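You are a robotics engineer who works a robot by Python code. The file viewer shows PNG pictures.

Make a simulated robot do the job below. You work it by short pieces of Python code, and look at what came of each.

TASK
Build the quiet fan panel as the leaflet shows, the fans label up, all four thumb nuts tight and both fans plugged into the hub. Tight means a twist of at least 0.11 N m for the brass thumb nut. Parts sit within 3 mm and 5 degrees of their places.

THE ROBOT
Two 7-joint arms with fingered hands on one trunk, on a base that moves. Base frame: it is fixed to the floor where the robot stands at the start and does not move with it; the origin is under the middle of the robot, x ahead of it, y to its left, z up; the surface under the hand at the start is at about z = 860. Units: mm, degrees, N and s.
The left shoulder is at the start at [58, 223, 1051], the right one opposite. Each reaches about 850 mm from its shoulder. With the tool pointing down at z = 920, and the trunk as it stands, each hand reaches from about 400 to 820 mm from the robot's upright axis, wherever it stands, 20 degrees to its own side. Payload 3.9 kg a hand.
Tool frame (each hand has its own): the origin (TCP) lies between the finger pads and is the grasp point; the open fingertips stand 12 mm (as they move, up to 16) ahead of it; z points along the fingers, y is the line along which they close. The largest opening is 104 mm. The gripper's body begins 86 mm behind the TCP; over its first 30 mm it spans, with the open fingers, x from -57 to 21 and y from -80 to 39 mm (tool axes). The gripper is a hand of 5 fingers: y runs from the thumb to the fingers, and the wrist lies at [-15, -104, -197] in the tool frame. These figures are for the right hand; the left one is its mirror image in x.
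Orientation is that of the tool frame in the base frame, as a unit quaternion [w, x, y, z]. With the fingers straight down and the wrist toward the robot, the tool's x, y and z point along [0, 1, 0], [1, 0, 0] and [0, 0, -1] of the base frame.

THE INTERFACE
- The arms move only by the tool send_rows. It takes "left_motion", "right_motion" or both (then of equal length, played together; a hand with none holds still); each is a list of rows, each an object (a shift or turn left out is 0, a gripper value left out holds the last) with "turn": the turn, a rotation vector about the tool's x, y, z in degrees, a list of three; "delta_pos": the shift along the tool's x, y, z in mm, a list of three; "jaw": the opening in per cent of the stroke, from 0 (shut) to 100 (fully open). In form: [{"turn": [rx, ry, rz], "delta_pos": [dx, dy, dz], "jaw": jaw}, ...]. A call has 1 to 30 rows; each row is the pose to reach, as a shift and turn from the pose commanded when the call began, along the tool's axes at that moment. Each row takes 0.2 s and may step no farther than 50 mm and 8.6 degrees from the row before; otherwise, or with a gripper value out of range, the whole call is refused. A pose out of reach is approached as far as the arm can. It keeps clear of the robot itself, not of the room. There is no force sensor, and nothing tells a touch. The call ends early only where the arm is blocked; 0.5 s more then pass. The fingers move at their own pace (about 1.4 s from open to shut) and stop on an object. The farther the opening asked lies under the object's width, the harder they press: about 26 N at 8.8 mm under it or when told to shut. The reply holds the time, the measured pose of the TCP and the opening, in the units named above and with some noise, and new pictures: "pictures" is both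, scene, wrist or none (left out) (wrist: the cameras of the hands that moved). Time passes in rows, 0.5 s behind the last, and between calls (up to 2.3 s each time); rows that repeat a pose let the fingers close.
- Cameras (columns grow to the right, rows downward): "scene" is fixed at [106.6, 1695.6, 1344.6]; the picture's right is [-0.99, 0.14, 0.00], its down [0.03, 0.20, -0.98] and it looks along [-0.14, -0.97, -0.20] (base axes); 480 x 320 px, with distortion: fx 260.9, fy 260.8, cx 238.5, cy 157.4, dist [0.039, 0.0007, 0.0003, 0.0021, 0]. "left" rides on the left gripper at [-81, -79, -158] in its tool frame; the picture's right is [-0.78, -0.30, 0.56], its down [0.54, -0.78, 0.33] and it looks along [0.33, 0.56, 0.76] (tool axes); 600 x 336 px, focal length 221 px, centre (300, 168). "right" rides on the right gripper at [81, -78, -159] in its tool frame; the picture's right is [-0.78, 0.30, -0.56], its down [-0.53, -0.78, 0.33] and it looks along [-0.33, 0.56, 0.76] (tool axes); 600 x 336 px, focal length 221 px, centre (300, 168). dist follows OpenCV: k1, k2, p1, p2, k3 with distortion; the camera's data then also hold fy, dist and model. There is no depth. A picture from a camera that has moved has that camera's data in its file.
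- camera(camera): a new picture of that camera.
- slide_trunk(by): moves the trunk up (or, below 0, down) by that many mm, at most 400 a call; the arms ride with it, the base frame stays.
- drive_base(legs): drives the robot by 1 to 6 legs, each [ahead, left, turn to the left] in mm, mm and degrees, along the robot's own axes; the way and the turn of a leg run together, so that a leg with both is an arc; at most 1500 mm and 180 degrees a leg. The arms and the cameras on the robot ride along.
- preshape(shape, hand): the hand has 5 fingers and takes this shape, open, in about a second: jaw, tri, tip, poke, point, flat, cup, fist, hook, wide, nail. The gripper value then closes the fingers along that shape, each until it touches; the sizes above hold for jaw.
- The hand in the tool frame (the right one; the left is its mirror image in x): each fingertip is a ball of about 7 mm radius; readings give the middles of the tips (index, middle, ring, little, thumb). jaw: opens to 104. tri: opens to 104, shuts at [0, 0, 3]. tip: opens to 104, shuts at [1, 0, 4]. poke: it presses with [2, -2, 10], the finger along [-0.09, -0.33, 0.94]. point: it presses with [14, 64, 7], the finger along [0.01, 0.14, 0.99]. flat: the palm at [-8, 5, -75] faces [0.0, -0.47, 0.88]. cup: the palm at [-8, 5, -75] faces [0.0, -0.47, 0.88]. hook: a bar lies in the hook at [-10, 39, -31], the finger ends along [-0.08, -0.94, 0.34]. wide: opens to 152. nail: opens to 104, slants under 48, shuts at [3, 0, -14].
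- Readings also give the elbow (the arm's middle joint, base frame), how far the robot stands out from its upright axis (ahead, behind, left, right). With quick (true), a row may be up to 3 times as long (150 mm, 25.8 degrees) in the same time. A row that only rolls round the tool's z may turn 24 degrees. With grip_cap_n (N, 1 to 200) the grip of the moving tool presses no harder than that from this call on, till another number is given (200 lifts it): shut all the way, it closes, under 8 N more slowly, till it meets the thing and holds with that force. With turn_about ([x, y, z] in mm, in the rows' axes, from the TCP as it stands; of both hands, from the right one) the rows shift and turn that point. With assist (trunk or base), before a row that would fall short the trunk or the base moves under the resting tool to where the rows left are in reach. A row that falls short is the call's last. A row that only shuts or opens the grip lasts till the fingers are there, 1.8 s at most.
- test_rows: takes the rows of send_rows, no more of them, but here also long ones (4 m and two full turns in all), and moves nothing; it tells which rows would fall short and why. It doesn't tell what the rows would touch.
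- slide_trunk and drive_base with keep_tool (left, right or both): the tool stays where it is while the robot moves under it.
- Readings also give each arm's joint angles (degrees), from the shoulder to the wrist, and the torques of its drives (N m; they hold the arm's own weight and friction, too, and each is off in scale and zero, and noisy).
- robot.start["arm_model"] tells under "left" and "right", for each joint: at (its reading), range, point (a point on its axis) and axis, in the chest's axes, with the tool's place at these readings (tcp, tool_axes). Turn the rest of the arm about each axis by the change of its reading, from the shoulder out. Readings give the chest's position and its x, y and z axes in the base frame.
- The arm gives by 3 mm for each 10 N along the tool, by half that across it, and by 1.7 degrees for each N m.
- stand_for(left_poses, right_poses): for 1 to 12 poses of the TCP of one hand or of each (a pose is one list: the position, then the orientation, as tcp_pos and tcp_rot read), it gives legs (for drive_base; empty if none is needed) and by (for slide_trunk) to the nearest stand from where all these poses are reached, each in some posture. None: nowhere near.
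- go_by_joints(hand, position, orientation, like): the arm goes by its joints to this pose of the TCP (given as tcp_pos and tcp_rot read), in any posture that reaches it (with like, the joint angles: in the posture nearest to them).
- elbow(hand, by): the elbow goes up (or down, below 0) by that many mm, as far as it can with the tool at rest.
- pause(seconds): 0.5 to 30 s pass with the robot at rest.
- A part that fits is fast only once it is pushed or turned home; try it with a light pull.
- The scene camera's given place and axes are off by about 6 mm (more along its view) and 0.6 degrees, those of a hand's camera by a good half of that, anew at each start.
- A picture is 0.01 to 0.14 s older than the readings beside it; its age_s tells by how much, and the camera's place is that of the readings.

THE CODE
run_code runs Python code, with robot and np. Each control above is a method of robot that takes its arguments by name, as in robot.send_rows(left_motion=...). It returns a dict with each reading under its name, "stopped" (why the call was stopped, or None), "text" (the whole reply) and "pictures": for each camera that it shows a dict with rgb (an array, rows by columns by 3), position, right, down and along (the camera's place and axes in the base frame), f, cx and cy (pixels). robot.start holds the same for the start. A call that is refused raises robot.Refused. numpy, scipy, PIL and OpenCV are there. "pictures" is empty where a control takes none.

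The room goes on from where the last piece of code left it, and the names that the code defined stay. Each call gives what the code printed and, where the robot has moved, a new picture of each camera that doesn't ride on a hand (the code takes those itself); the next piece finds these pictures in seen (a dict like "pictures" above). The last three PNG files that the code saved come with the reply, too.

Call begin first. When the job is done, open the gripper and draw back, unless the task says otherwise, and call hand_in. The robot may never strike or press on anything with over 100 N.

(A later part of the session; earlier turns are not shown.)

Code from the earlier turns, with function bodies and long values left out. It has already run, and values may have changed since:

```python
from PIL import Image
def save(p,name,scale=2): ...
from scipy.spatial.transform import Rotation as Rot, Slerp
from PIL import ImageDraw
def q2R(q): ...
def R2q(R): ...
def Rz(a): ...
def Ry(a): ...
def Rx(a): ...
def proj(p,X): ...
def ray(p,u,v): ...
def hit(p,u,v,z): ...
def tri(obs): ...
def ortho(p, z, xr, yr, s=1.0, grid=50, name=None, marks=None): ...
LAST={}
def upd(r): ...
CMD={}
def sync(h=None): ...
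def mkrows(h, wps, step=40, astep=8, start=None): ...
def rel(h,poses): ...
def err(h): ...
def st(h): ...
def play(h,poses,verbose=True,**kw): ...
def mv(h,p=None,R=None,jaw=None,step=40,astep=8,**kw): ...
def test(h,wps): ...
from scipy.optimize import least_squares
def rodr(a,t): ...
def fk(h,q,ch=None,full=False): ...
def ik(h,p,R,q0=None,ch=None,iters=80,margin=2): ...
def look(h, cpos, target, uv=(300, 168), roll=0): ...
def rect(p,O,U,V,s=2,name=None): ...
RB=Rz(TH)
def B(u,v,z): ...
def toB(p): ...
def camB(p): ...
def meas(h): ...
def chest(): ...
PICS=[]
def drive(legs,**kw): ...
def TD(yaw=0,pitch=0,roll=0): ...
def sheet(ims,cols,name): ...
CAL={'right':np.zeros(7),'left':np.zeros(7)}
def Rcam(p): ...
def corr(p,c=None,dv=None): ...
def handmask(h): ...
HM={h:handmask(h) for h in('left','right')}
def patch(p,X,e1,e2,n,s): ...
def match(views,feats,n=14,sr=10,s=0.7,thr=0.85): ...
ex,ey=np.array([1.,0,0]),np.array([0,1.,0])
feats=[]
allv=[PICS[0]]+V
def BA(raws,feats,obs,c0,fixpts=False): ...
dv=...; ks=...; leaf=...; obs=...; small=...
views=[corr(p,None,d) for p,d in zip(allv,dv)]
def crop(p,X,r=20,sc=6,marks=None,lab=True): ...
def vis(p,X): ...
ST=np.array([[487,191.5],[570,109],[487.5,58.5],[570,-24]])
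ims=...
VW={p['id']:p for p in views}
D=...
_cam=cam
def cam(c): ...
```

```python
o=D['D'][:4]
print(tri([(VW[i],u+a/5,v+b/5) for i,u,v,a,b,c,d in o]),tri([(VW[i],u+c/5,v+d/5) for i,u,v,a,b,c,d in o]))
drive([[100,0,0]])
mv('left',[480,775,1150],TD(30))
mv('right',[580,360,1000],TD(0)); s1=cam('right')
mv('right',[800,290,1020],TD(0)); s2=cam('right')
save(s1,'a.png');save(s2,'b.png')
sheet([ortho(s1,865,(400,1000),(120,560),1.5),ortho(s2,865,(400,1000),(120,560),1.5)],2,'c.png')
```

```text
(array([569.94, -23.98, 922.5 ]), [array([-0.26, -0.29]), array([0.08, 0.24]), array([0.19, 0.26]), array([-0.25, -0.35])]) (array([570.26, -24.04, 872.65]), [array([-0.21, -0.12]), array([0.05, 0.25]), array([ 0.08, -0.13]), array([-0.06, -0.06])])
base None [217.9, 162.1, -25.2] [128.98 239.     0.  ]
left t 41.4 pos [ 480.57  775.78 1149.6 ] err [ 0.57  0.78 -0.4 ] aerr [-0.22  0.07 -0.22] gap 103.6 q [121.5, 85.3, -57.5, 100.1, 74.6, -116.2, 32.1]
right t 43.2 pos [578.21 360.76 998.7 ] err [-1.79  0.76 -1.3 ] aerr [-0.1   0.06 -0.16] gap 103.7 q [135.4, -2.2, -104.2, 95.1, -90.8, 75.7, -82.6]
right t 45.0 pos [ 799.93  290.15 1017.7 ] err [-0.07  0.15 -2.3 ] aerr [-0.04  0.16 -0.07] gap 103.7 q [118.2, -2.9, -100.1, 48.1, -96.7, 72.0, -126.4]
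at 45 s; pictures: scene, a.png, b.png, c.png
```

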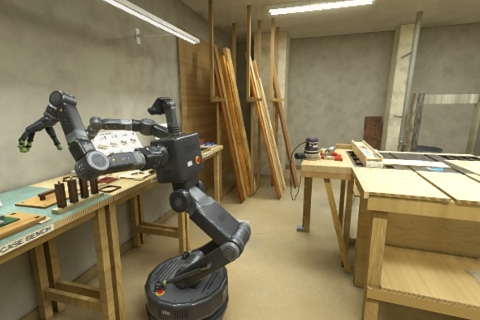

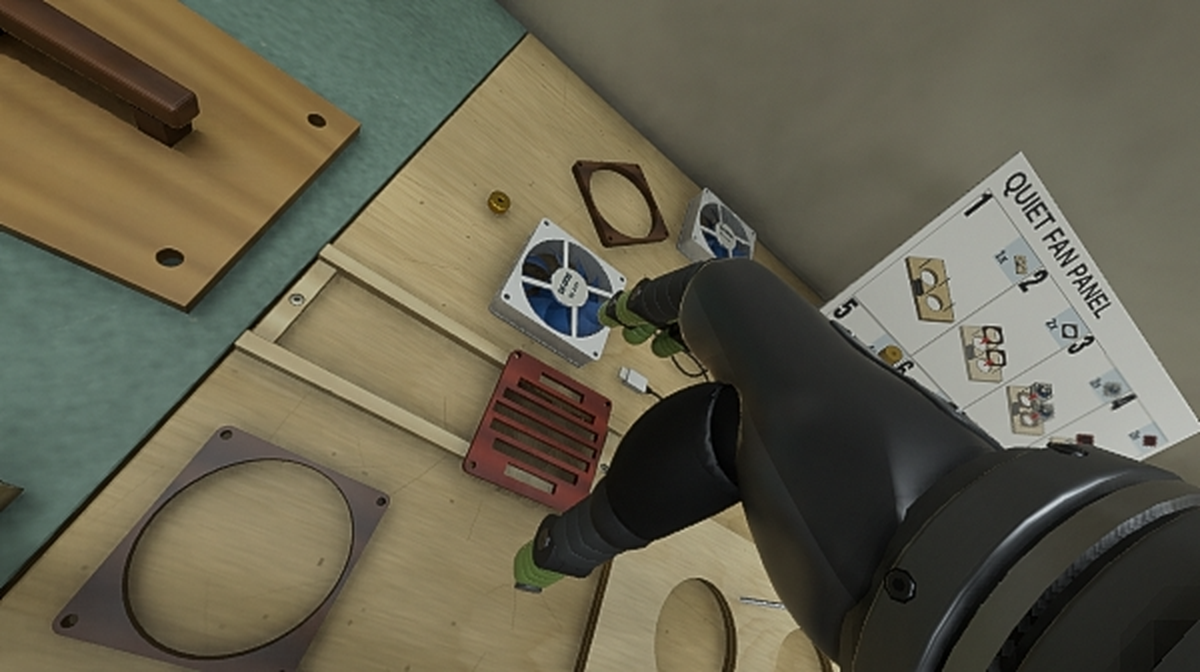

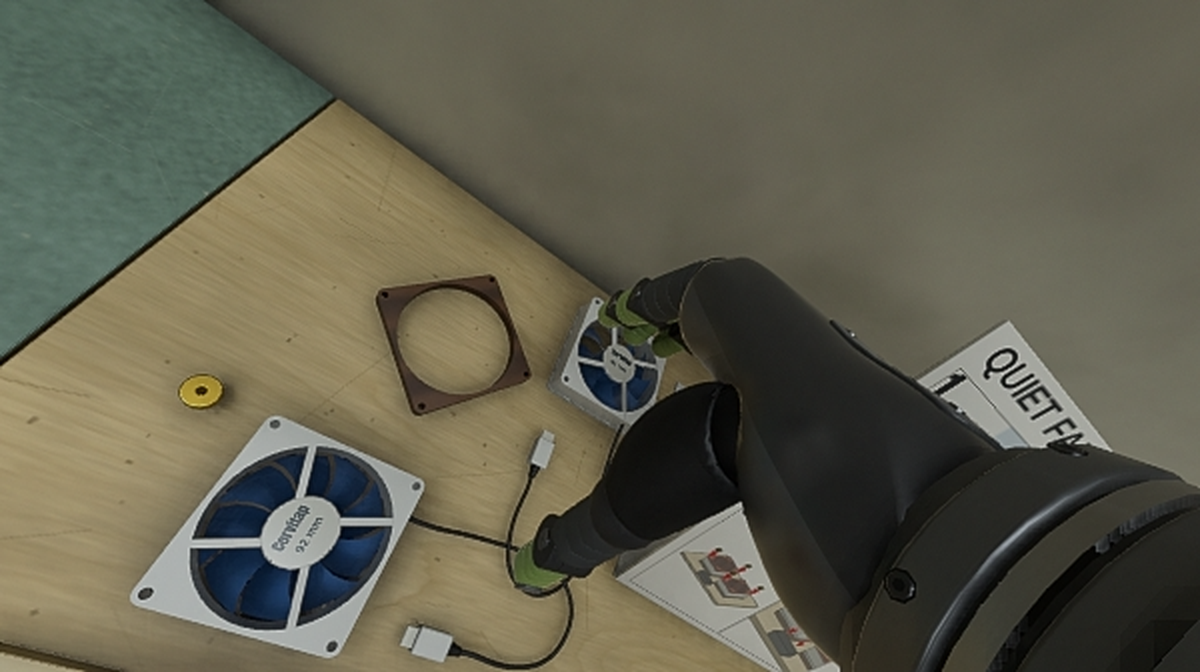

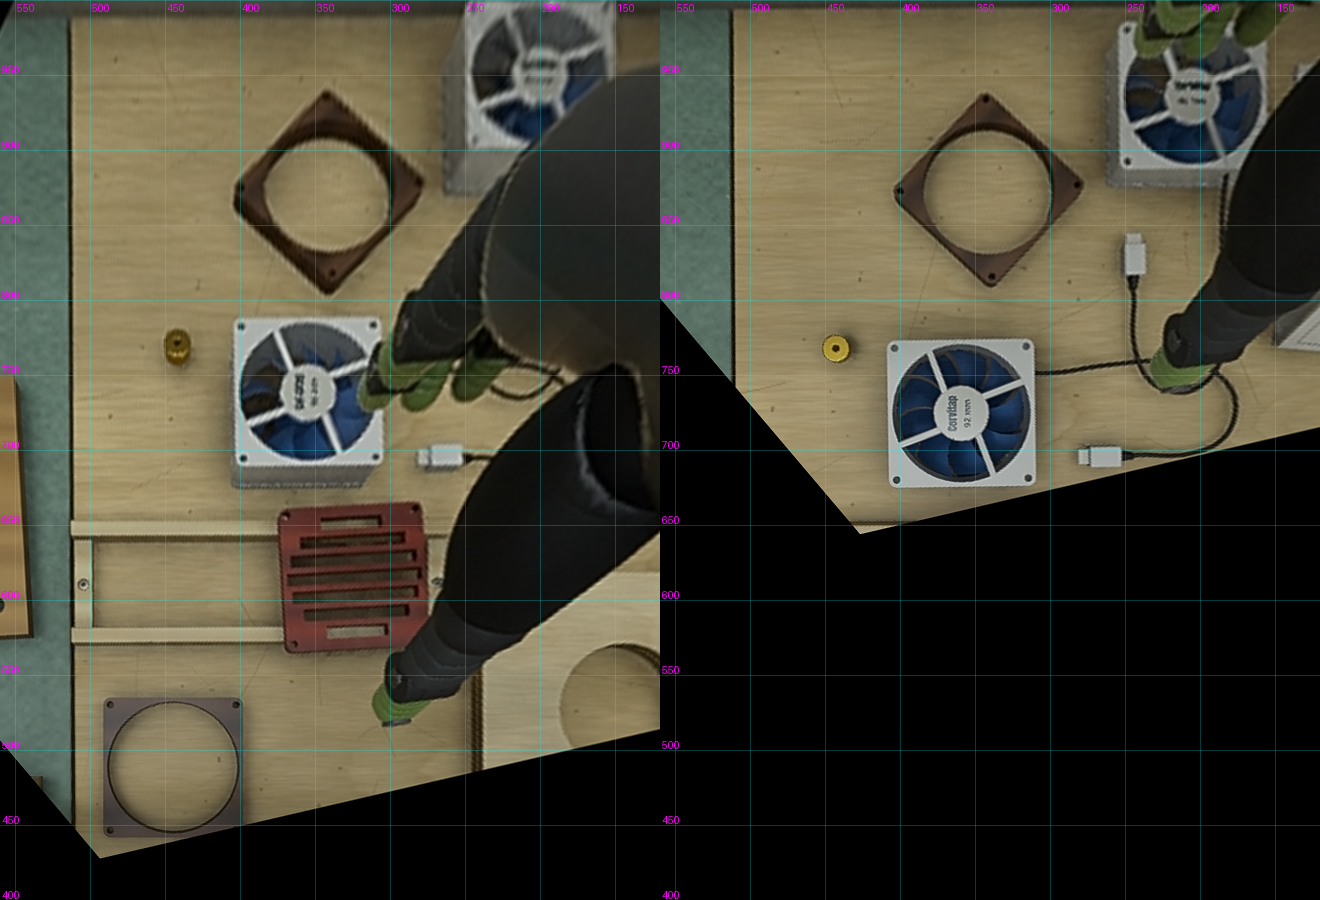

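```python
STUD={'A':np.array([486.6,189.8]),'B':np.array([569.5,108.1]),'C':np.array([487.25,58.1]),'D':np.array([570.0,-23.9])}
# gasket 2 holes from two views
for a,b in [((579,166),(384,295)),((634,167),(492,279)),((664,235),(527,374)),((607,240),(420,406))]:
    print(tri([(s1,a[0]/2,a[1]/2),(s2,b[0]/2,b[1]/2)]))
for a,b in [((547,224),(275,425)),((506,297),(146,594)),((595,356),(331,648))]:
    print('fan',tri([(s1,a[0]/2,a[1]/2),(s2,b[0]/2,b[1]/2)]))
print('wall',tri([(s1,526/2,33/2),(s2,335/2,97/2)]))
for p,R in [([489,444,870],TD(0)),([489,444,870],TD(90)),([528,149,930],TD(90)),([528,17,930],TD(90)),([873,341,870],TD(47))]:
    for q0 in ([118,20,-100,80,-96,72,-126],[100,20,-70,80,84,-70,20],[60,20,-30,80,50,-70,20]):
        print(p,ik('right',np.array(p,float),R,q0))
```

```text
(array([871.8 , 399.71, 865.09]), [array([-0.14, -0.24]), array([0.25, 0.3 ])])
(array([938.47, 343.54, 859.6 ]), [array([0.28, 0.41]), array([-0.42, -0.51])])
(array([879.51, 280.51, 860.62]), [array([0.14, 0.14]), array([-0.19, -0.19])])
(array([816.21, 339.75, 861.95]), [array([0.08, 0.1 ]), array([-0.13, -0.13])])
fan (array([764.85, 401.35, 883.21]), [array([-0.09, -0.12]), array([0.17, 0.16])])
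fan (array([682.39, 400.54, 882.18]), [array([0.12, 0.13]), array([-0.24, -0.18])])
fan (array([682.79, 317.23, 881.69]), [array([-0.17, -0.15]), array([0.27, 0.25])])
wall (array([1003.15,  518.35,  852.8 ]), [array([-0.1 , -0.34]), array([0.24, 0.43])])
[489, 444, 870] (array([ 116.58,  -20.44, -102.16,   94.65, -107.76,   85.91,  -62.45]), np.float64(0.05339940131344102))
[489, 444, 870] (array([  99.73,  -18.51,  -91.68,   94.66,   56.95, -101.52,  110.17]), np.float64(0.06721355431763003))
[489, 444, 870] (array([  88.51,  -18.85,  -84.61,   94.66,   45.1 , -110.44,  102.69]), np.float64(0.10218463343193551))
[489, 444, 870] (array([ 105.97,    0.15,  -98.54,   96.87,  -90.  ,   43.72, -170.  ]), np.float64(6.335795492375702))
[489, 444, 870] (array([ 89.  ,  -0.01, -81.61,  95.18,  79.12, -61.98,   4.18]), np.float64(0.012101633614162194))
[489, 444, 870] (array([ 70.54,  -5.92, -63.12,  95.18,  63.52, -81.77,  -2.82]), np.float64(0.034805773466499386))
[528, 149, 930] (array([ 143.36,   33.95, -145.  ,  121.71, -162.  ,  -16.87, -103.36]), np.float64(82.57758067785704))
[528, 149, 930] (array([ 85.77,  47.69, -64.1 , 116.01, 104.44, -74.36, -23.31]), np.float64(0.0071999280008995395))
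[528, 149, 930] (array([ 66.46,  35.9 , -37.85, 116.01,  93.1 , -94.04, -20.27]), np.float64(0.03720460952357119))
[528, 17, 930] (array([ 152.9 ,   53.88, -145.  ,  139.02,  -99.34,   33.87, -170.  ]), np.float64(117.80470754437357))
[528, 17, 930] (array([ 80.56,  66.66, -58.21, 112.65, 115.83, -80.42, -44.31]), np.float64(0.012849421084475633))
[528, 17, 930] (array([ 57.42,  53.4 , -24.84, 112.65, 104.58, -97.98, -37.88]), np.float64(0.05027322869237196))
[873, 341, 870] (array([  99.03,   -3.25,  -98.31,   37.22,  -95.01,   41.42, -170.  ]), np.float64(66.47545134174693))
[873, 341, 870] (array([ 93.29, -11.57, -75.98,  20.  ,  85.85, -52.13, -19.77]), np.float64(40.90193025630813))
[873, 341, 870] (array([ 89.97, -13.47, -53.93,  20.  ,  62.57, -56.12, -20.54]), np.float64(39.42140011888408))
at 45 s; pictures: none, as the robot has not moved
```

```python
def gbj(h,p,R,like=None):
    kw={} if like is None else {'like':[float(x) for x in like]}
    r=upd(robot.go_by_joints(hand=h,position=[float(x) for x in RB@np.array(p,float)],orientation=R2q(RB@R),**kw))
    CMD[h]=(np.array(p,float),R.copy()); print(r['stopped']); st(h)
mv('right',[560,200,1120],TD(40))
q,e=ik('right',np.array([560,200,1100.]),TD(70),[89,20,-70,95,80,-62,4]);print(q,e)
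gbj('right',[560,200,1100.],TD(70),q)
drive([[0,100,0]])
mv('right',[540,400,980],TD(90)); s3=cam('right'); save(s3,'a.png')
```

```text
right t 46.8 pos [ 559.72  199.76 1120.3 ] err [-0.28 -0.24  0.3 ] aerr [ 0.14  0.09 -0.21] gap 103.7 q [129.9, 35.8, -81.4, 107.1, -78.6, 77.0, -142.3]
[108.14  32.77 -60.19 100.94 104.24 -85.28   4.66] 0.014967631551922383
None
right t 51.7 pos [ 560.76  200.14 1100.6 ] err [0.76 0.14 0.6 ] aerr [-0.01  0.23  0.08] gap 103.8 q [107.3, 32.6, -59.7, 101.3, 103.9, -85.6, 5.0]
base None [262.2, 254.3, -25.3] [130.16 341.28   0.  ]
right t 54.9 pos [539.47 400.07 978.8 ] err [-0.53  0.07 -1.2 ] aerr [0.17 0.27 0.29] gap 103.8 q [94.2, 20.7, -67.1, 102.4, 97.3, -75.0, -8.7]
at 55 s; pictures: scene, a.png
```

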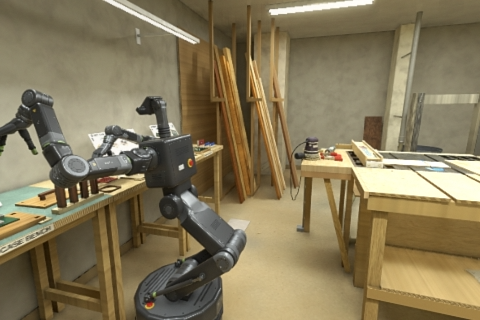

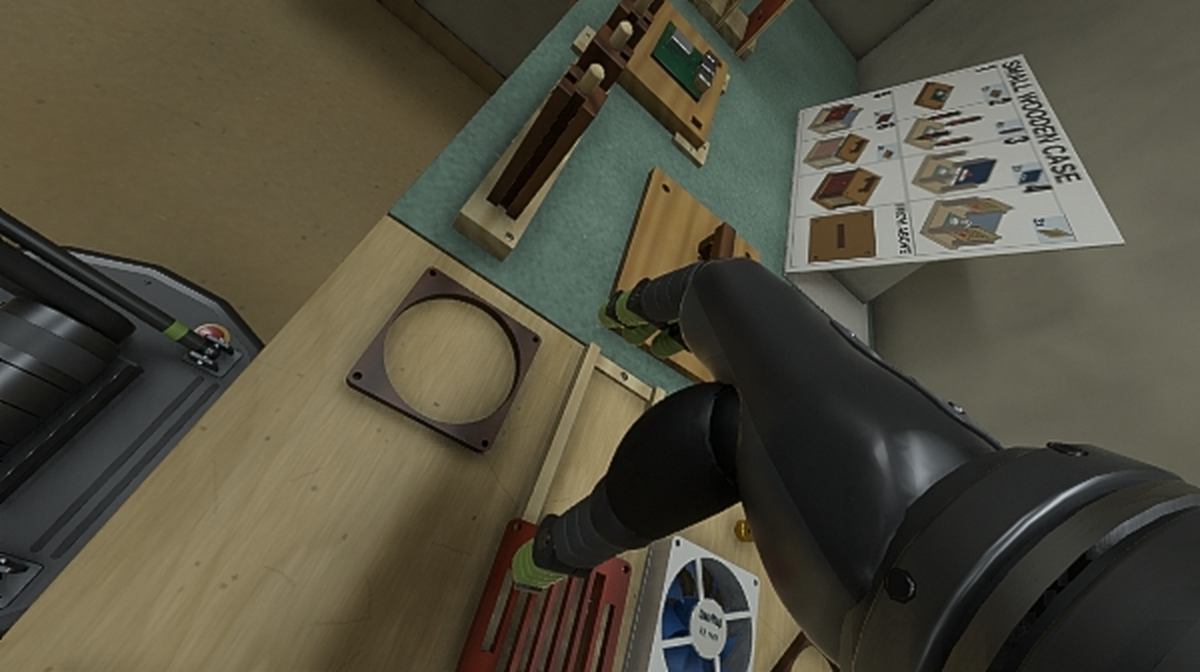

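```python
from scipy.ndimage import map_coordinates, gaussian_filter1d
def outline(w,rin,n=14,inner=True):
    P=[];N=[]
    for k in range(4):
        Rk=Rz(90*k)[:2,:2]
        for t in np.linspace(-40,40,n): P.append(Rk@[w/2,t]);N.append(Rk@[1,0])
    if inner:
        for a in np.radians(np.arange(0,360,8)):
            d=np.array([np.cos(a),np.sin(a)]);P.append(rin*d);N.append(-d)
    return np.array(P),np.array(N)
def edge_search(p,X,Tn,rng=3.0,mask=True):
    uv=proj(p,X); t=proj(p,X+Tn*0.5)-uv; t/=np.linalg.norm(t,axis=1)[:,None]; n=np.c_[-t[:,1],t[:,0]]
    s=np.arange(-rng-1,rng+1.01,0.25); img=p['rgb'].astype(float)
    prof=0
    for o in(-1,0,1):
        S=uv[:,None,:]+s[None,:,None]*n[:,None,:]+o*t[:,None,:]
        prof=prof+np.stack([map_coordinates(img[...,c],[S[...,1]-.5,S[...,0]-.5],order=1,mode='nearest') for c in range(3)],-1)/3
    g=np.linalg.norm(gaussian_filter1d(prof,2.0,axis=1,order=1),axis=2)*4
    k=np.argmax(g[:,4:-4],1)+4; ar=np.arange(len(k))
    a,b,c=g[ar,k-1],g[ar,k],g[ar,k+1]
    d=s[k]+0.25*np.clip(0.5*(a-c)/(a-2*b+c-1e-9),-1,1)
    ok=(b>10)&(b>=a)&(b>=c)&(uv[:,0]>3)&(uv[:,0]<597)&(uv[:,1]>3)&(uv[:,1]<333)
    if mask: ok&=HM[p['cam']][np.clip(uv[:,1].astype(int),0,335),np.clip(uv[:,0].astype(int),0,599)]>0
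    return uv+d[:,None]*n,n,ok
def partR(x): return Rz(x[3])@Ry(x[5])@Rx(x[4])
def sil(p,x,inner=True):
    # x: cx,cy,ztop,yaw,rx,ry,w,rin,th
    P,N=outline(x[6],x[7],inner=inner); R=partR(x); c=R.T@(p['position']-x[:3])
    vis_=((c[:2]-P)*N).sum(1)>0
    X=np.c_[P,np.where(vis_,-x[8],0)]@R.T+x[:3]
    return X,np.c_[-N[:,1],N[:,0],0*N[:,0]]@R.T
def fitpart(views,x,free,rngs=(5,3,2,1.5),inner=True,model=None,mask=True,verbose=True):
    x=np.array(x,float); model=model or (lambda p,x:sil(p,x,inner))
    for rng in rngs:
        E=[edge_search(p,*model(p,x),rng,mask) for p in views]
        def res(z):
            y=x.copy();y[free]=z
            return np.concatenate([(((proj(p,model(p,y)[0])-e)*n).sum(1))[ok] for p,(e,n,ok) in zip(views,E)])
        s=least_squares(res,x[free],loss='cauchy',f_scale=max(0.25,rng/6),diff_step=None); x[free]=s.x
    sd=np.sqrt(np.diag(np.linalg.pinv(s.jac.T@s.jac)))*0.25
    if verbose: print('fit',x,'n',len(s.fun),'med',np.median(abs(s.fun)).round(3),'sd',sd)
    return x
def showfit(p,x,r=70,sc=5,extra=(),inner=True,model=None):
    X,_=(model or (lambda p,x:sil(p,x,inner)))(p,x)
    return crop(p,x[:3],r,sc,list(X)+list(holes(x))+list(extra))
def holes(x,z=0): return np.array([[a*41.25,b*41.25,z] for a,b in((-1,1),(1,-1),(1,1),(-1,-1))])@partR(x).T+x[:3]
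g1=fitpart([s1,s3],[489,444,864,0,0,0,92,43,5],[0,1,2,3,6,7,8])
for p in (s1,s3): fitpart([p],g1,[0,1,3])
g2=fitpart([s1,s2],[876,341,863,47,0,0]+list(g1[6:]),[0,1,2,3])
sheet([showfit(s1,g1,90,4),showfit(s3,g1,90,4),showfit(s2,g2,60,6)],2,'a.png')
```

```text
fit [489.23 445.   870.19  -0.01   0.     0.    90.51  44.12  11.25] n 180 med 0.256 sd [0.05 0.07 0.29 0.09 0.12 0.1  0.54]
fit [488.48 445.39 870.19   0.84   0.     0.    90.51  44.12  11.25] n 90 med 0.42 sd [0.11 0.07 0.2 ]
fit [490.42 444.86 870.19   0.27   0.     0.    90.51  44.12  11.25] n 100 med 0.203 sd [0.09 0.09 0.2 ]
fit [873.48 340.78 868.1   46.77   0.     0.    90.51  44.12  11.25] n 202 med 0.2 sd [0.19 0.1  0.24 0.23]
at 55 s; pictures: a.png
```

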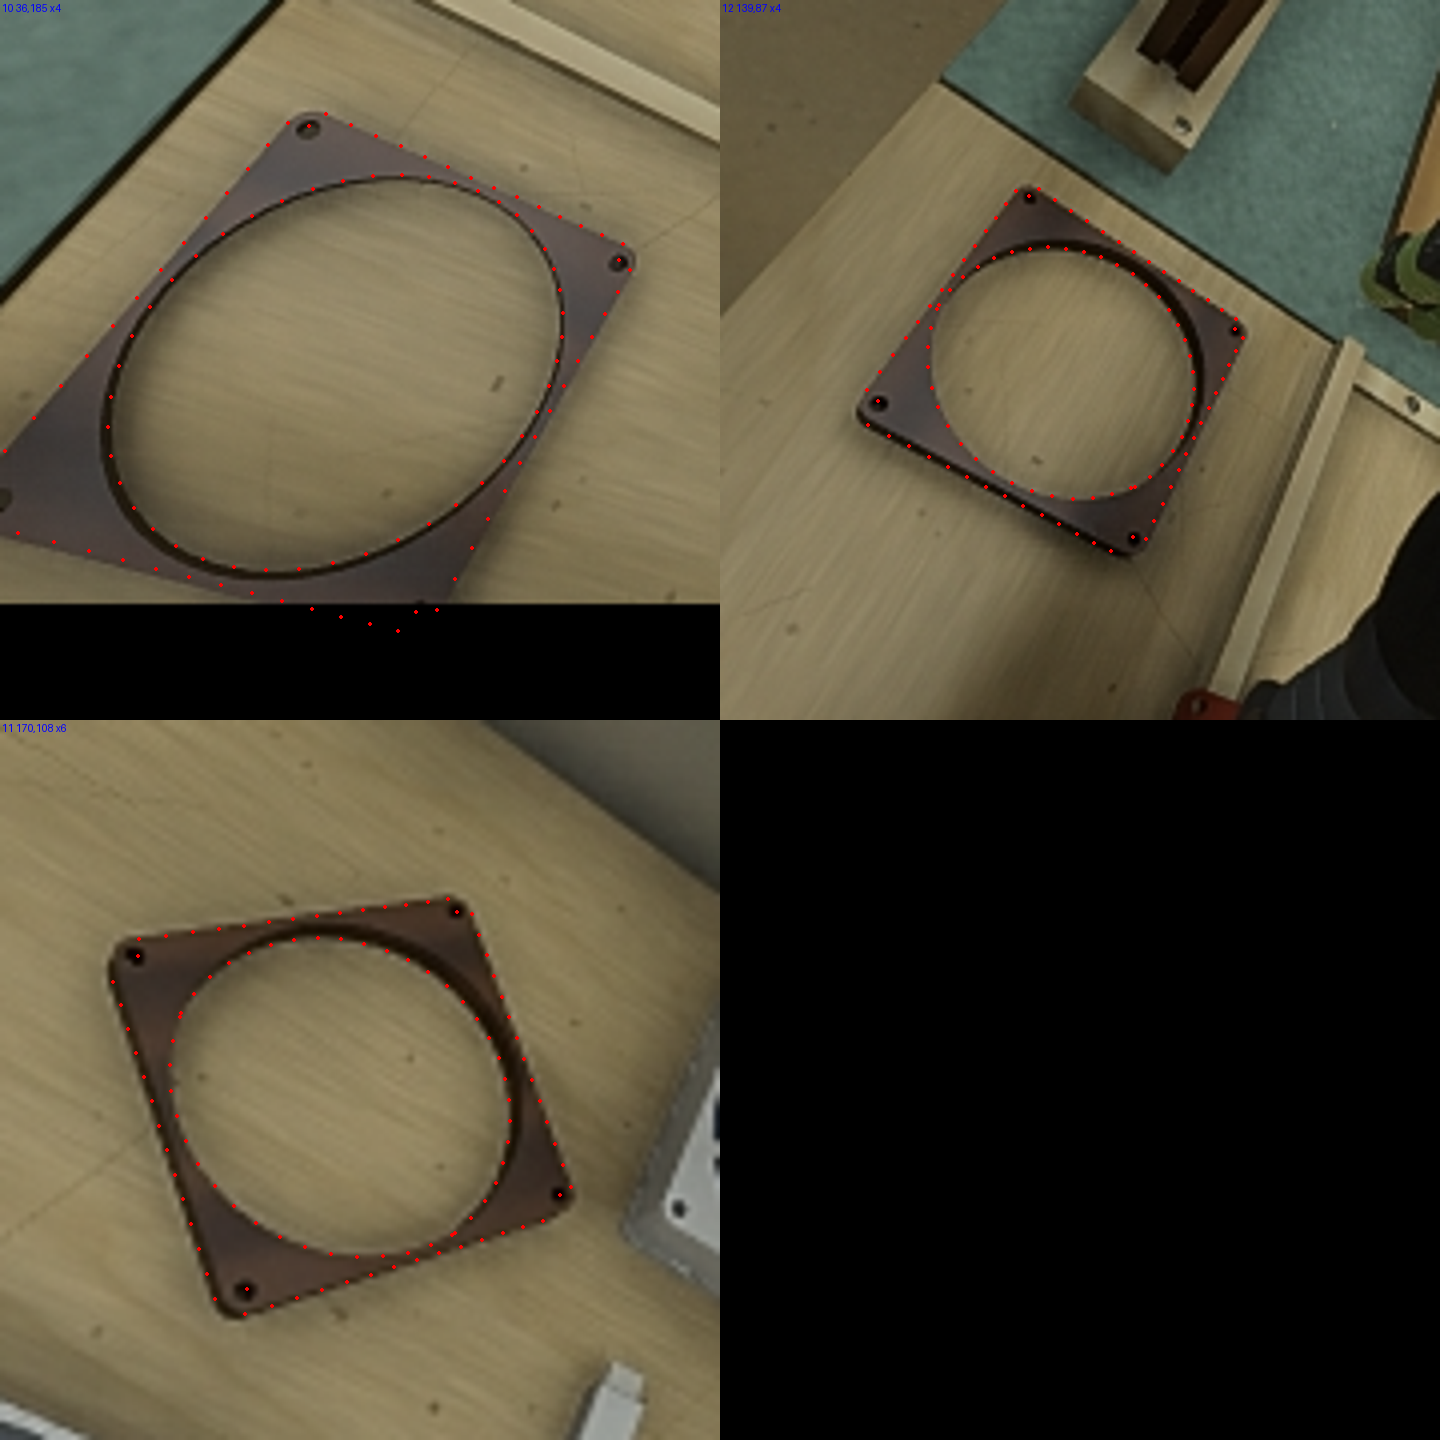

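```python
mv('right',[489,444,960],TD(90)); robot.pause(seconds=0.5); s4=cam('right')
mv('right',[489,430,990],TD(45)); robot.pause(seconds=0.5); s5=cam('right')
ims=[]
for p in (s1,s3,s4,s5):
    x=fitpart([p],[489,444.5,866,0,0,0,92,44,7],[0,1,2,3,7,8]); ims.append(showfit(p,x,90,4))
x=fitpart([s2],[874,341,866,47,0,0,92,44,7],[0,1,2,3,7,8])
sheet(ims,2,'a.png')
```

```text
right t 55.8 pos [488.55 443.96 959.1 ] err [-0.45 -0.04 -0.9 ] aerr [0.17 0.27 0.18] gap 103.8 q [93.6, 15.3, -70.4, 108.9, 90.4, -71.4, 3.1]
right t 58.0 pos [487.33 430.49 989.8 ] err [-1.67  0.49 -0.2 ] aerr [ 0.23 -0.04 -0.05] gap 103.8 q [105.4, 13.8, -73.6, 119.7, 72.7, -84.1, 61.7]
fit [488.53 444.58 868.96   0.05   0.     0.    92.    41.12 -11.52] n 91 med 0.082 sd [0.05 0.05 0.22 0.08 0.23 1.39]
fit [489.99 444.37 869.81   0.01   0.     0.    92.    43.34   9.11] n 99 med 0.039 sd [0.06 0.2  0.31 0.11 0.14 0.44]
fit [489.2  444.36 869.15  -0.09   0.     0.    92.    43.51   9.58] n 74 med 0.043 sd [0.17 0.24 0.45 0.14 0.2  0.55]
fit [491.19 445.38 869.22  -0.01   0.     0.    92.    43.32   9.05] n 100 med 0.045 sd [0.19 0.06 0.33 0.11 0.14 0.51]
fit [872.4  341.18 869.03  46.99   0.     0.    92.    43.17   8.63] n 101 med 0.049 sd [0.31 0.1  0.49 0.13 0.18 0.56]
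at 59 s; pictures: scene, a.png
```

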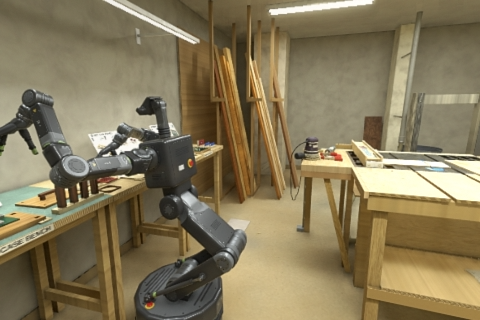

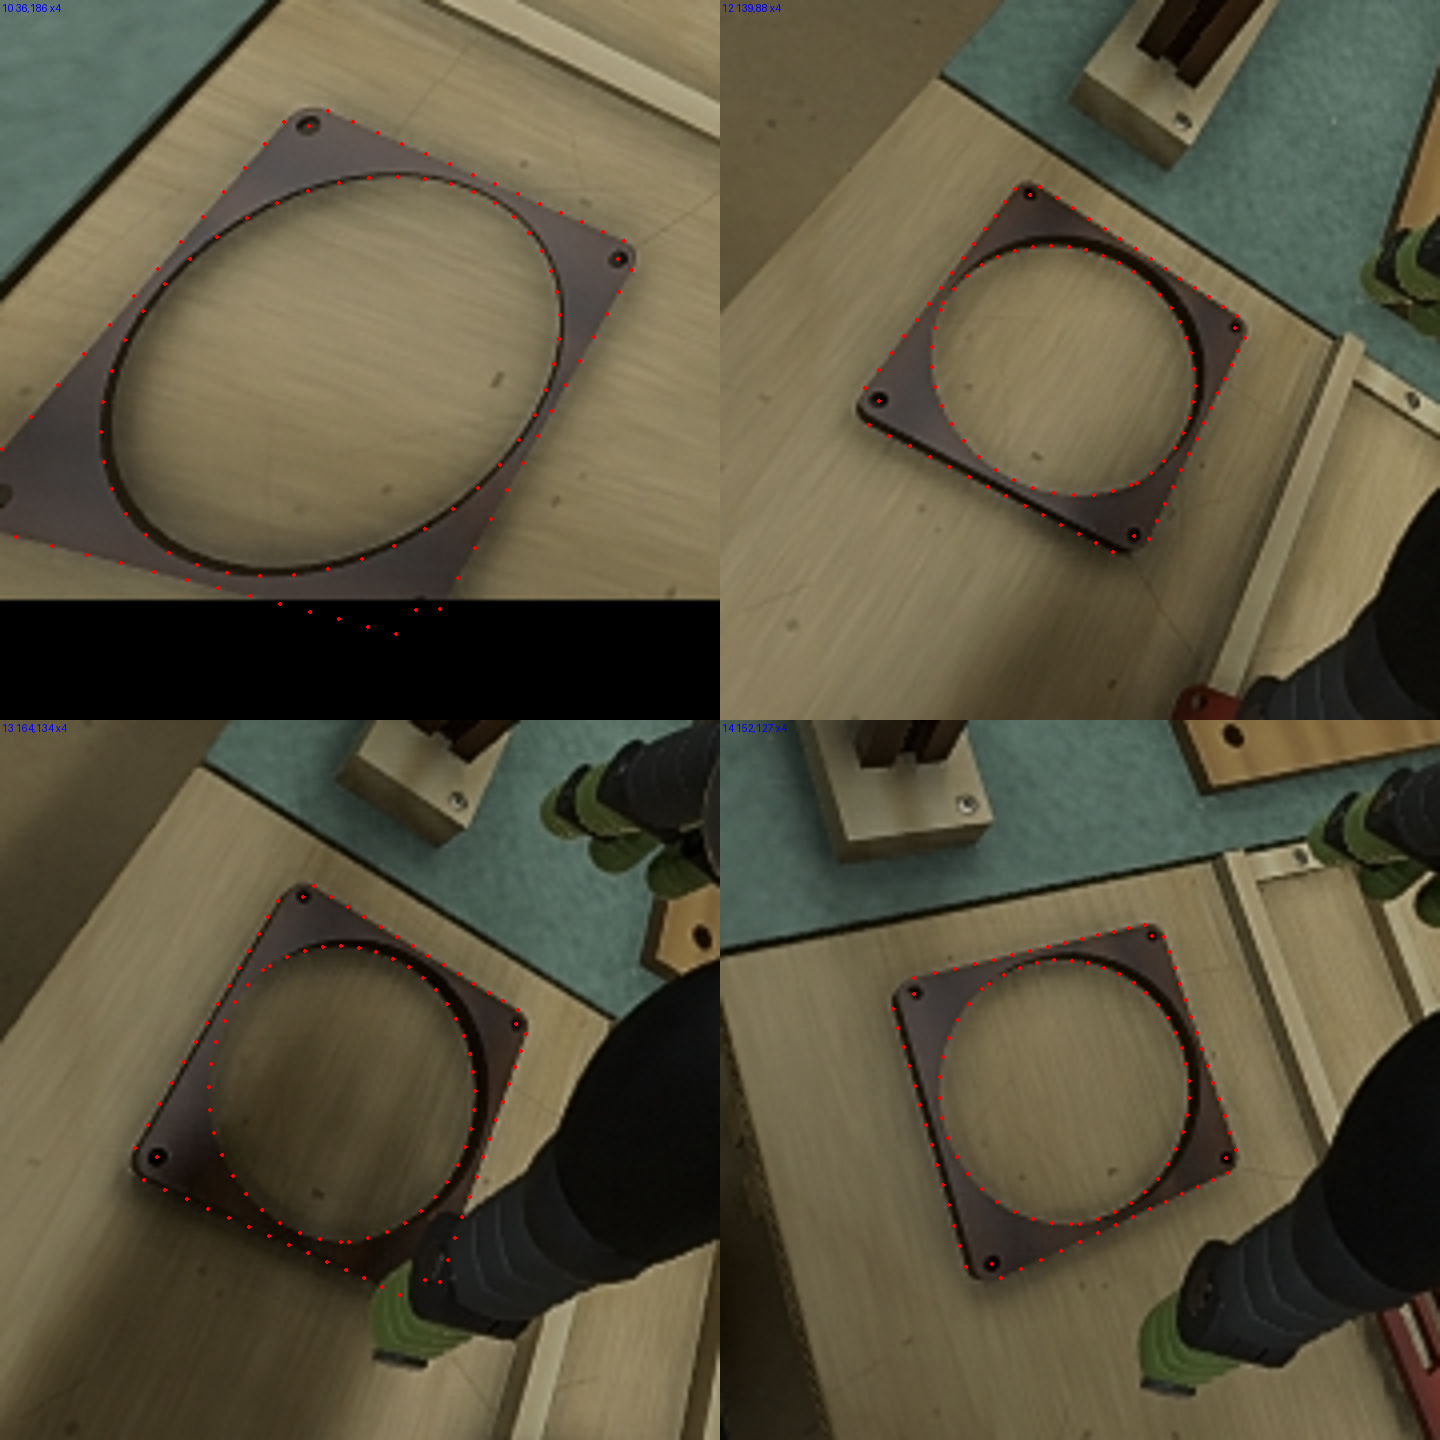

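```python
def tips(h):
    p,R=meas(h); T=np.array(LAST[h+'_fingertips']); return T@R.T+p
def shape(h,s):
    r=upd(robot.preshape(shape=s,hand=h)); print(s,r[h+'_finger_gap'],r[h+'_fingertips'])
def wait(t=0.5): upd(robot.pause(seconds=t))
def go(h,p,R=None,jaw=None,tol=0.35,n=3,rot=True,**kw):
    # closed loop on the readings (free air only)
    p=np.array(p,float); R=CMD[h][1] if R is None else R
    if not mv(h,p,R,jaw,verbose=False,**kw): return False
    for i in range(n):
        pm,Rm=meas(h); e=p-pm; a=Rot.from_matrix(R@Rm.T).as_rotvec()
        if np.linalg.norm(e)<tol and (not rot or np.degrees(np.linalg.norm(a))<0.2): break
        if np.linalg.norm(e)>6: print('big error',e); break
        mv(h,CMD[h][0]+e*0.9,Rot.from_rotvec(a*0.9*rot).as_matrix()@CMD[h][1],verbose=False)
    st(h); return True
GK=[92,43.3,8.7]
mv('right',[489.5,444.4,930],TD(90)); shape('right','tri')
go('right',[489.5,444.4,890],TD(90)); a=cam('right')
x=fitpart([a],[489.5,444.4,869,0,0,0]+GK,[0,1,2,3]); save(a,'a.png'); print(tips('right'))
```

```text
right t 60.2 pos [490.39 444.5  928.4 ] err [ 0.89  0.1  -1.6 ] aerr [-0.02  0.11 -0.07] gap 103.8 q [92.7, 16.0, -74.3, 109.9, 88.1, -67.9, 3.2]
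tri 102.1 [[8.1, 57.8, 3.1], [-8.8, 59.2, 3.7], [-25.2, -7.0, -51.9], [-36.5, -8.7, -57.5], [0.1, -58.4, 2.3]]
right t 63.6 pos [491.05 444.03 891.1 ] err [0.71 0.06 0.02] aerr [ 0.24 -0.06 -0.06] gap 102.1 q [88.5, 16.7, -77.3, 110.7, 83.3, -65.2, 2.4]
fit [489.87 445.16 869.06   0.04   0.     0.    92.    43.3    8.7 ] n 53 med 0.088 sd [0.08 0.17 0.34 0.12]
[[483.03 501.85 888.13]
 [499.93 503.23 887.55]
 [515.96 436.76 947.52]
 [528.55 435.94 953.04]
 [490.88 384.54 888.86]]
at 64 s; pictures: scene, a.png
```

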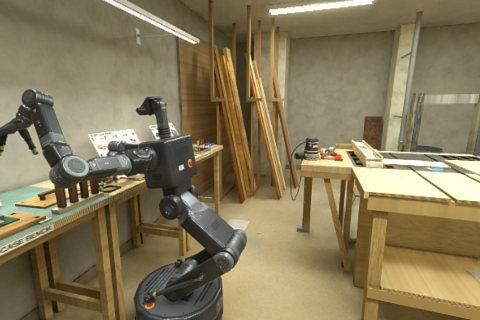

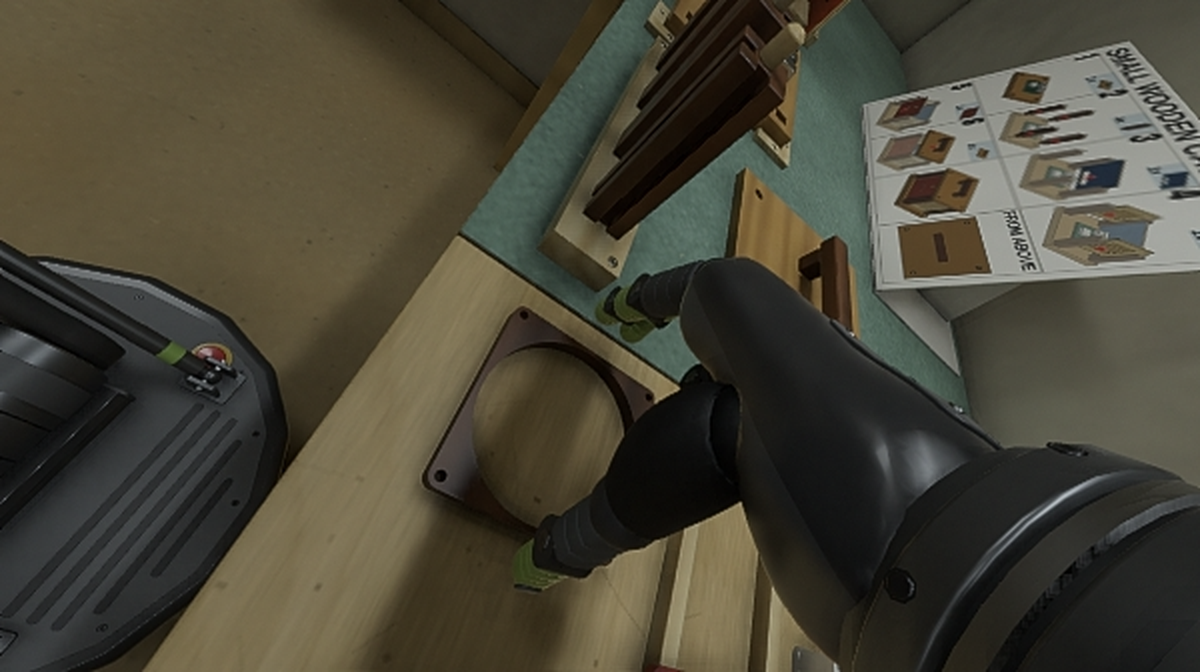

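```python
mv('right',[489.5,444.8,876],step=8)
mv('right',[489.5,444.8,872],step=4)
print(tips('right'))
mv('right',jaw=0,grip_cap_n=12); wait(0.5); st('right'); print(LAST['right_fingertips'])
mv('right',[489.5,444.8,900],step=7)
a=cam('right'); save(a,'a.png')
x=fitpart([a],[489.5,444.8,897,0,0,0]+GK,[0,1,2,3,4,5]); showfit(a,x,90,6).save('b.png')
```

```text
right t 64.5 pos [489.06 446.41 873.7 ] err [-0.44  1.61 -2.3 ] aerr [ 0.24 -0.06 -0.06] gap 102.1 q [87.0, 16.8, -78.5, 110.9, 81.4, -64.1, 2.3]
right t 65.2 pos [489.19 446.36 872.3 ] err [-0.31  1.56  0.3 ] aerr [ 0.24 -0.06 -0.06] gap 102.1 q [86.6, 16.9, -78.8, 110.9, 80.9, -63.8, 2.2]
[[481.17 504.18 869.33]
 [498.07 505.56 868.75]
 [514.1  439.1  928.72]
 [526.69 438.27 934.24]
 [489.02 386.87 870.06]]
right t 66.3 pos [489.19 446.14 872.7 ] err [-0.31  1.34  0.7 ] aerr [ 0.37 -0.15 -0.06] gap 87.1 q [86.5, 16.9, -78.7, 110.9, 80.9, -63.8, 2.2]
right t 66.8 pos [489.19 446.36 872.5 ] err [-0.31  1.56  0.5 ] aerr [ 0.37 -0.15 -0.06] gap 86.2 q [86.5, 16.9, -78.7, 110.9, 80.9, -63.8, 2.2]
[[9.3, 48.8, 3.5], [-9.0, 50.3, 4.4], [-25.3, -7.1, -61.4], [-35.8, -7.3, -66.4], [0.8, -51.5, 3.2]]
right t 68.0 pos [489.33 444.66 898.9 ] err [-0.17 -0.14 -1.1 ] aerr [ 0.24 -0.06 -0.06] gap 86.1 q [89.6, 16.5, -77.0, 110.7, 84.2, -65.4, 2.8]
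fit [488.82 446.37 897.97   0.4   -0.58   0.97  92.    43.3    8.7 ] n 50 med 0.054 sd [0.12 0.17 0.49 0.15 0.33 0.34]
at 68 s; pictures: scene, a.png, b.png
```

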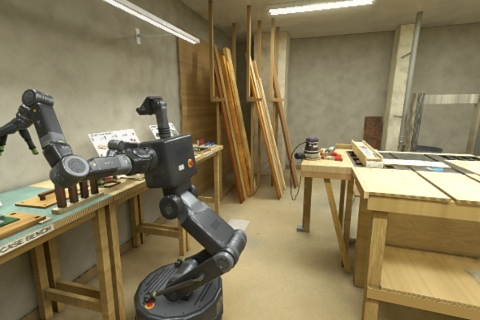

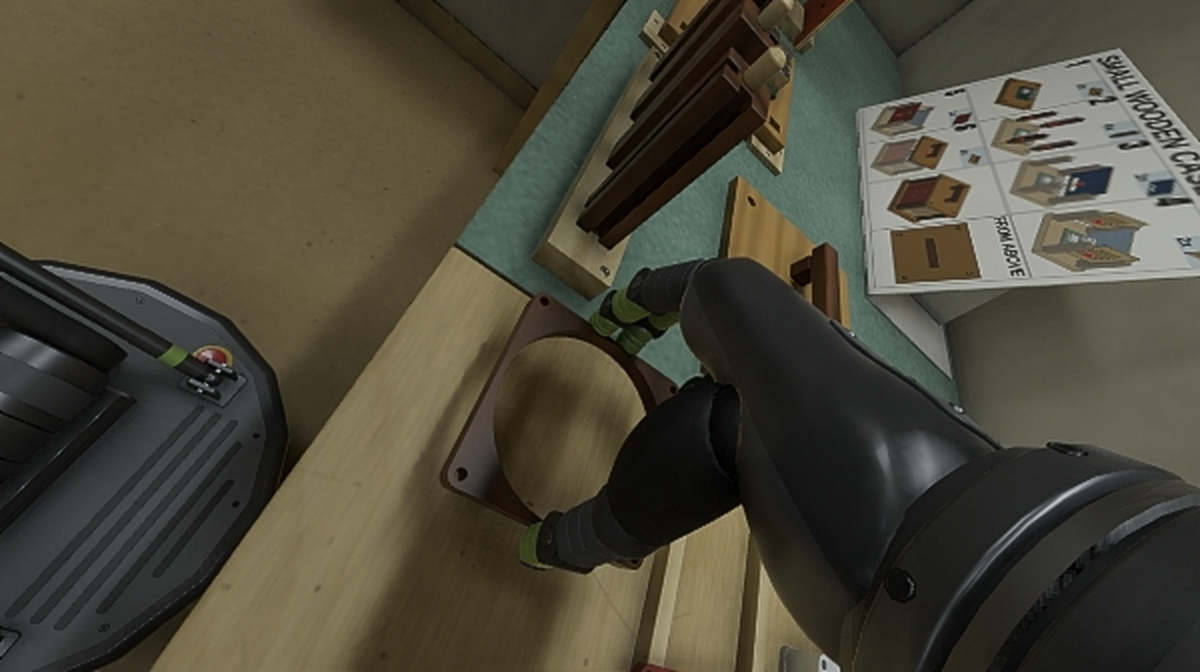

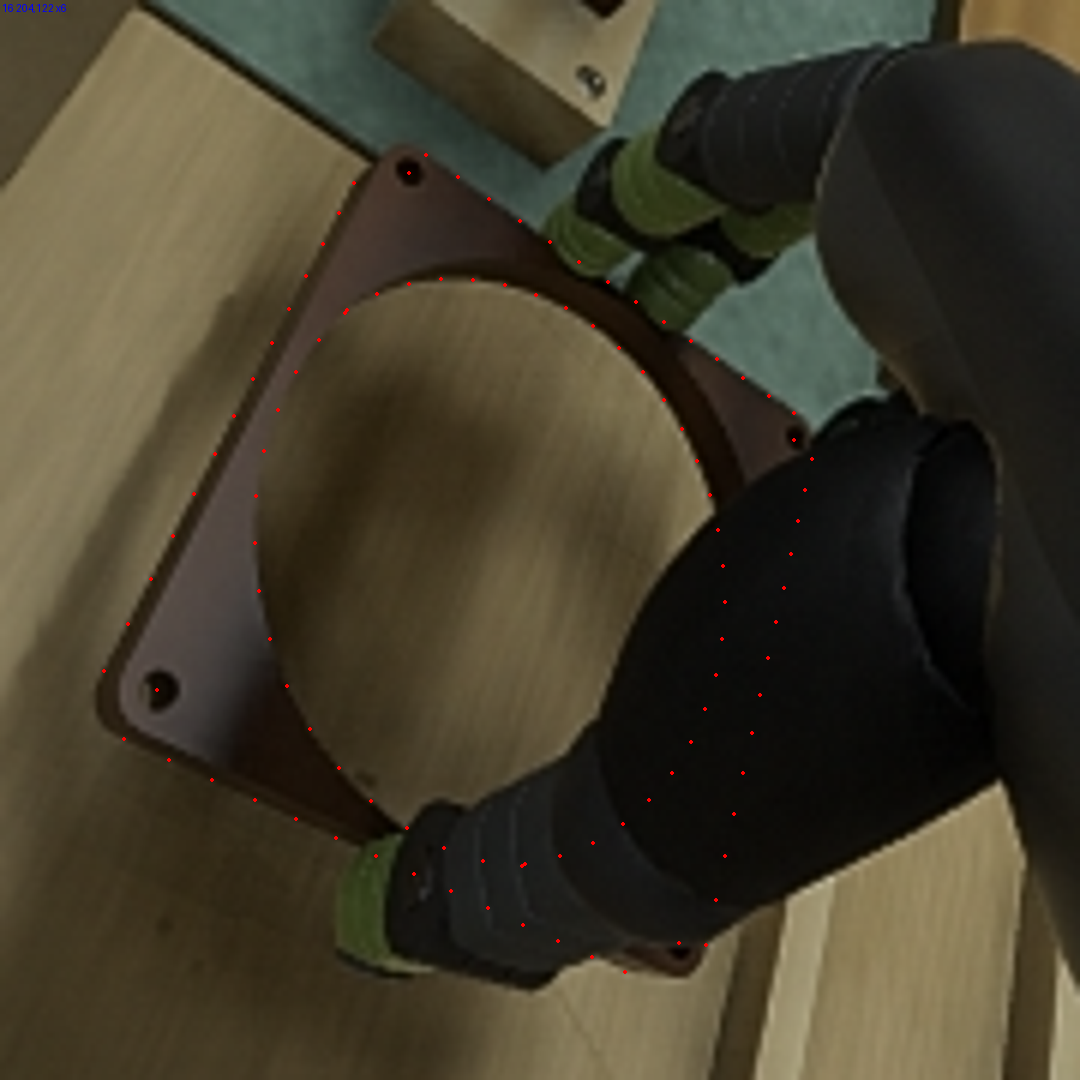

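```python
mv('right',[500,430,980],step=20)
def edge2(p,X,Tn,Nb,rng,mask,thr=5):
    uv=proj(p,X); t=proj(p,X+Tn*0.5)-uv; t/=np.linalg.norm(t,axis=1)[:,None]+1e-9; n=np.c_[-t[:,1],t[:,0]]
    sg=np.sign(((proj(p,X+Nb*0.5)-uv)*n).sum(1)); n=n*np.where(sg==0,1,sg)[:,None]
    s=np.arange(-rng-1,rng+1.01,0.25); img=p['rgb'].astype(float); prof=0
    for o in(-1,0,1):
        S=uv[:,None,:]+s[None,:,None]*n[:,None,:]+o*t[:,None,:]
        prof=prof+np.stack([map_coordinates(img[...,c],[S[...,1]-.5,S[...,0]-.5],order=1,mode='nearest') for c in range(3)],-1)/3
    G=gaussian_filter1d(prof,2.0,axis=1,order=1)*4
    g=np.where((np.abs(Nb).sum(1)>0)[:,None],G.sum(2)/1.73,np.linalg.norm(G,axis=2))
    k=np.argmax(g[:,4:-4],1)+4; ar=np.arange(len(k)); a,b,c=g[ar,k-1],g[ar,k],g[ar,k+1]
    d=s[k]+0.25*np.clip(0.5*(a-c)/(a-2*b+c-1e-9),-1,1)
    ok=(b>thr)&(b>=a)&(b>=c)&(uv[:,0]>3)&(uv[:,0]<597)&(uv[:,1]>3)&(uv[:,1]<333)&((X-p['position'])@p['along']>20)
    if mask is not None: ok&=mask[np.clip(uv[:,1].astype(int),0,335),np.clip(uv[:,0].astype(int),0,599)]>0
    return uv+d[:,None]*n,n,ok
def fit2(p,model,x,free,mask=None,rngs=(4,2.5,1.5,1.2),prior=None,verbose=True,thr=5):
    x=np.array(x,float); x0=x.copy()
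    if mask is None: mask=HM[p['cam']]
    for rng in rngs:
        e,n,ok=edge2(p,*model(p,x),rng,mask,thr)
        def res(z):
            y=x.copy();y[free]=z
            r=(((proj(p,model(p,y)[0])-e)*n).sum(1))[ok]
            return r if prior is None else np.r_[r,0.25*(z-x0[free])/np.array(prior)]
        s=least_squares(res,x[free],loss='cauchy',f_scale=max(0.25,rng/6)); x[free]=s.x
    sd=np.sqrt(np.diag(np.linalg.pinv(s.jac.T@s.jac)))*0.25
    if verbose: print('fit',x,'n',len(s.fun),'med',np.median(abs(s.fun)).round(3),'sd',sd)
    fit2.ok=ok; fit2.med=np.median(abs(s.fun))
    return x
def circ(c,r,z,step=8):
    a=np.radians(np.arange(0,360,step)); d=np.c_[np.cos(a),np.sin(a),0*a]
    return np.array([c[0],c[1],z])+r*d,np.c_[-d[:,1],d[:,0],0*a],d
def line(a,b,n,nb):
    a=np.array(a,float);b=np.array(b,float);t=(b-a)/np.linalg.norm(b-a)
    return a+np.linspace(0,1,n)[:,None]*(b-a),np.tile(t,(n,1)),np.tile(np.array(nb,float),(n,1))
def cat(L): return [np.concatenate([l[i] for l in L]) for i in range(3)]
PST={'A':(-41.25,107.25),'B':(41.25,24.75),'C':(-41.25,-24.75),'D':(41.25,-107.25)}
PANEL_USE=dict(circ=(66,-66),z0=4)
def panel(p,x):
    # x: cx,cy,z,yaw,rx,ry,r,u0,u1,v,rs
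    R=partR(x); c=R.T@(p['position']-x[:3]); L=[circ((0,s),x[6],0,6) for s in PANEL_USE['circ']]
    L+=[line((x[8],-120,0),(x[8],120,0),25,(-1,0,0)),line((x[7],50,0),(x[7],120,0),8,(1,0,0)),line((x[7],-50,0),(x[7],-120,0),8,(1,0,0)),
        line((-50,x[9],0),(50,x[9],0),10,(0,-1,0)),line((-50,-x[9],0),(50,-x[9],0),10,(0,1,0))]
    for s in PST.values():
        d=c[:2]-s; d/=np.linalg.norm(d); n=np.array([-d[1],d[0]])
        for sg in(-1,1):
            q=np.array(s)+sg*n*x[10]; L.append(line((*q,PANEL_USE['z0']),(*q,46),8,(*(sg*n),0)))
    X,T,N=cat(L); return X@R.T+x[:3],T@R.T,N@R.T
PN=np.array([528.35,83.0,872,0.3,0,0,43,-89,91,160,2.1])
for p in views:
    x=fit2(p,panel,PN,[0,1,2,3,6,7,8,9,10],prior=[3,3,3,1,2,3,3,3,.5])
```

```text
right t 69.5 pos [499.42 430.83 979.8 ] err [-0.58  0.83 -0.2 ] aerr [0.11 0.49 0.05] gap 85.7 q [96.6, 16.9, -69.2, 107.2, 94.8, -72.7, 0.9]
fit [528.01  82.63 871.79   0.31   0.     0.    42.79 -89.03  89.25 159.08   2.03] n 204 med 0.051 sd [0.06 0.07 0.22 0.03 0.04 0.11 0.11 0.16 0.05]
fit [528.56  83.19 871.58   0.19   0.     0.    42.84 -89.08  89.19 159.25   1.95] n 188 med 0.046 sd [0.03 0.04 0.14 0.02 0.03 0.08 0.09 0.13 0.03]
fit [528.33  82.95 871.58   0.31   0.     0.    42.84 -89.09  89.18 159.18   1.98] n 192 med 0.045 sd [0.04 0.05 0.18 0.02 0.04 0.07 0.12 0.11 0.03]
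fit [528.01  83.29 871.88   0.29   0.     0.    42.84 -89.    89.19 159.37   1.99] n 193 med 0.061 sd [0.04 0.04 0.16 0.02 0.03 0.07 0.1  0.17 0.04]
fit [528.31  83.07 871.27   0.28   0.     0.    42.87 -89.38  89.16 159.31   1.94] n 166 med 0.07 sd [0.05 0.04 0.2  0.03 0.03 0.17 0.09 0.26 0.05]
fit [528.26  83.3  872.     0.24   0.     0.    42.83 -89.38  89.03 159.11   1.91] n 89 med 0.033 sd [0.2  0.08 0.47 0.11 0.09 0.27 0.16 0.19 0.08]
fit [528.51  83.1  871.62   0.19   0.     0.    42.89 -89.    89.12 159.11   2.12] n 115 med 0.051 sd [0.08 0.04 0.14 0.03 0.05 3.   0.11 0.78 0.04]
fit [528.43  82.99 871.81   0.23   0.     0.    42.85 -89.08  89.13 159.25   2.01] n 177 med 0.062 sd [0.04 0.04 0.11 0.03 0.03 0.14 0.09 0.17 0.03]
fit [528.15  82.78 871.6    0.34   0.     0.    42.9  -89.38  89.22 159.29   1.88] n 217 med 0.07 sd [0.03 0.04 0.21 0.02 0.04 0.17 0.11 0.2  0.04]
at 70 s; pictures: scene
```

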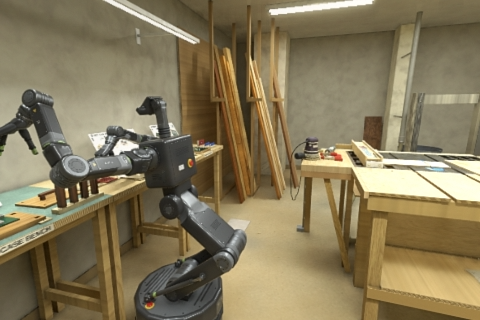

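```python
PN=np.array([528.3,83.0,871.7,0.27,0,0,42.85,-89.15,89.15,159.25,2.0])
def pp(pn,xy,z=0): return partR(pn)@np.array([xy[0],xy[1],z])+pn[:3]
print(test('right',[(pp(PN,(0,66),100),TD(90),None),(pp(PN,(0,66),10),TD(90),None)]))
mv('right',pp(PN,(0,66),100),TD(90),step=30)
mv('right',pp(PN,(0,66),70),TD(90),step=15); wait()
a=cam('right'); save(a,'a.png')
```

```text
every row is in reach
right fingertips at the last pose, as now bent (base frame): [[554.0, -39.0, 877.0], [571.0, -45.0, 877.0], [562.0, -101.0, 946.0], [573.0, -107.0, 951.0], [518.0, -134.0, 877.0]]
right t 72.2 pos [527.66 149.73 970.5 ] err [-0.33  0.73 -1.2 ] aerr [ 0.06  0.25 -0.07] gap 85.7 q [84.8, 60.2, -55.7, 112.7, 115.6, -83.8, -35.3]
right t 73.1 pos [527.37 148.93 940.5 ] err [-0.62 -0.07 -1.2 ] aerr [-0.02  0.11  0.04] gap 85.8 q [82.4, 61.9, -58.6, 114.5, 113.6, -79.7, -37.6]
at 74 s; pictures: scene, a.png
```

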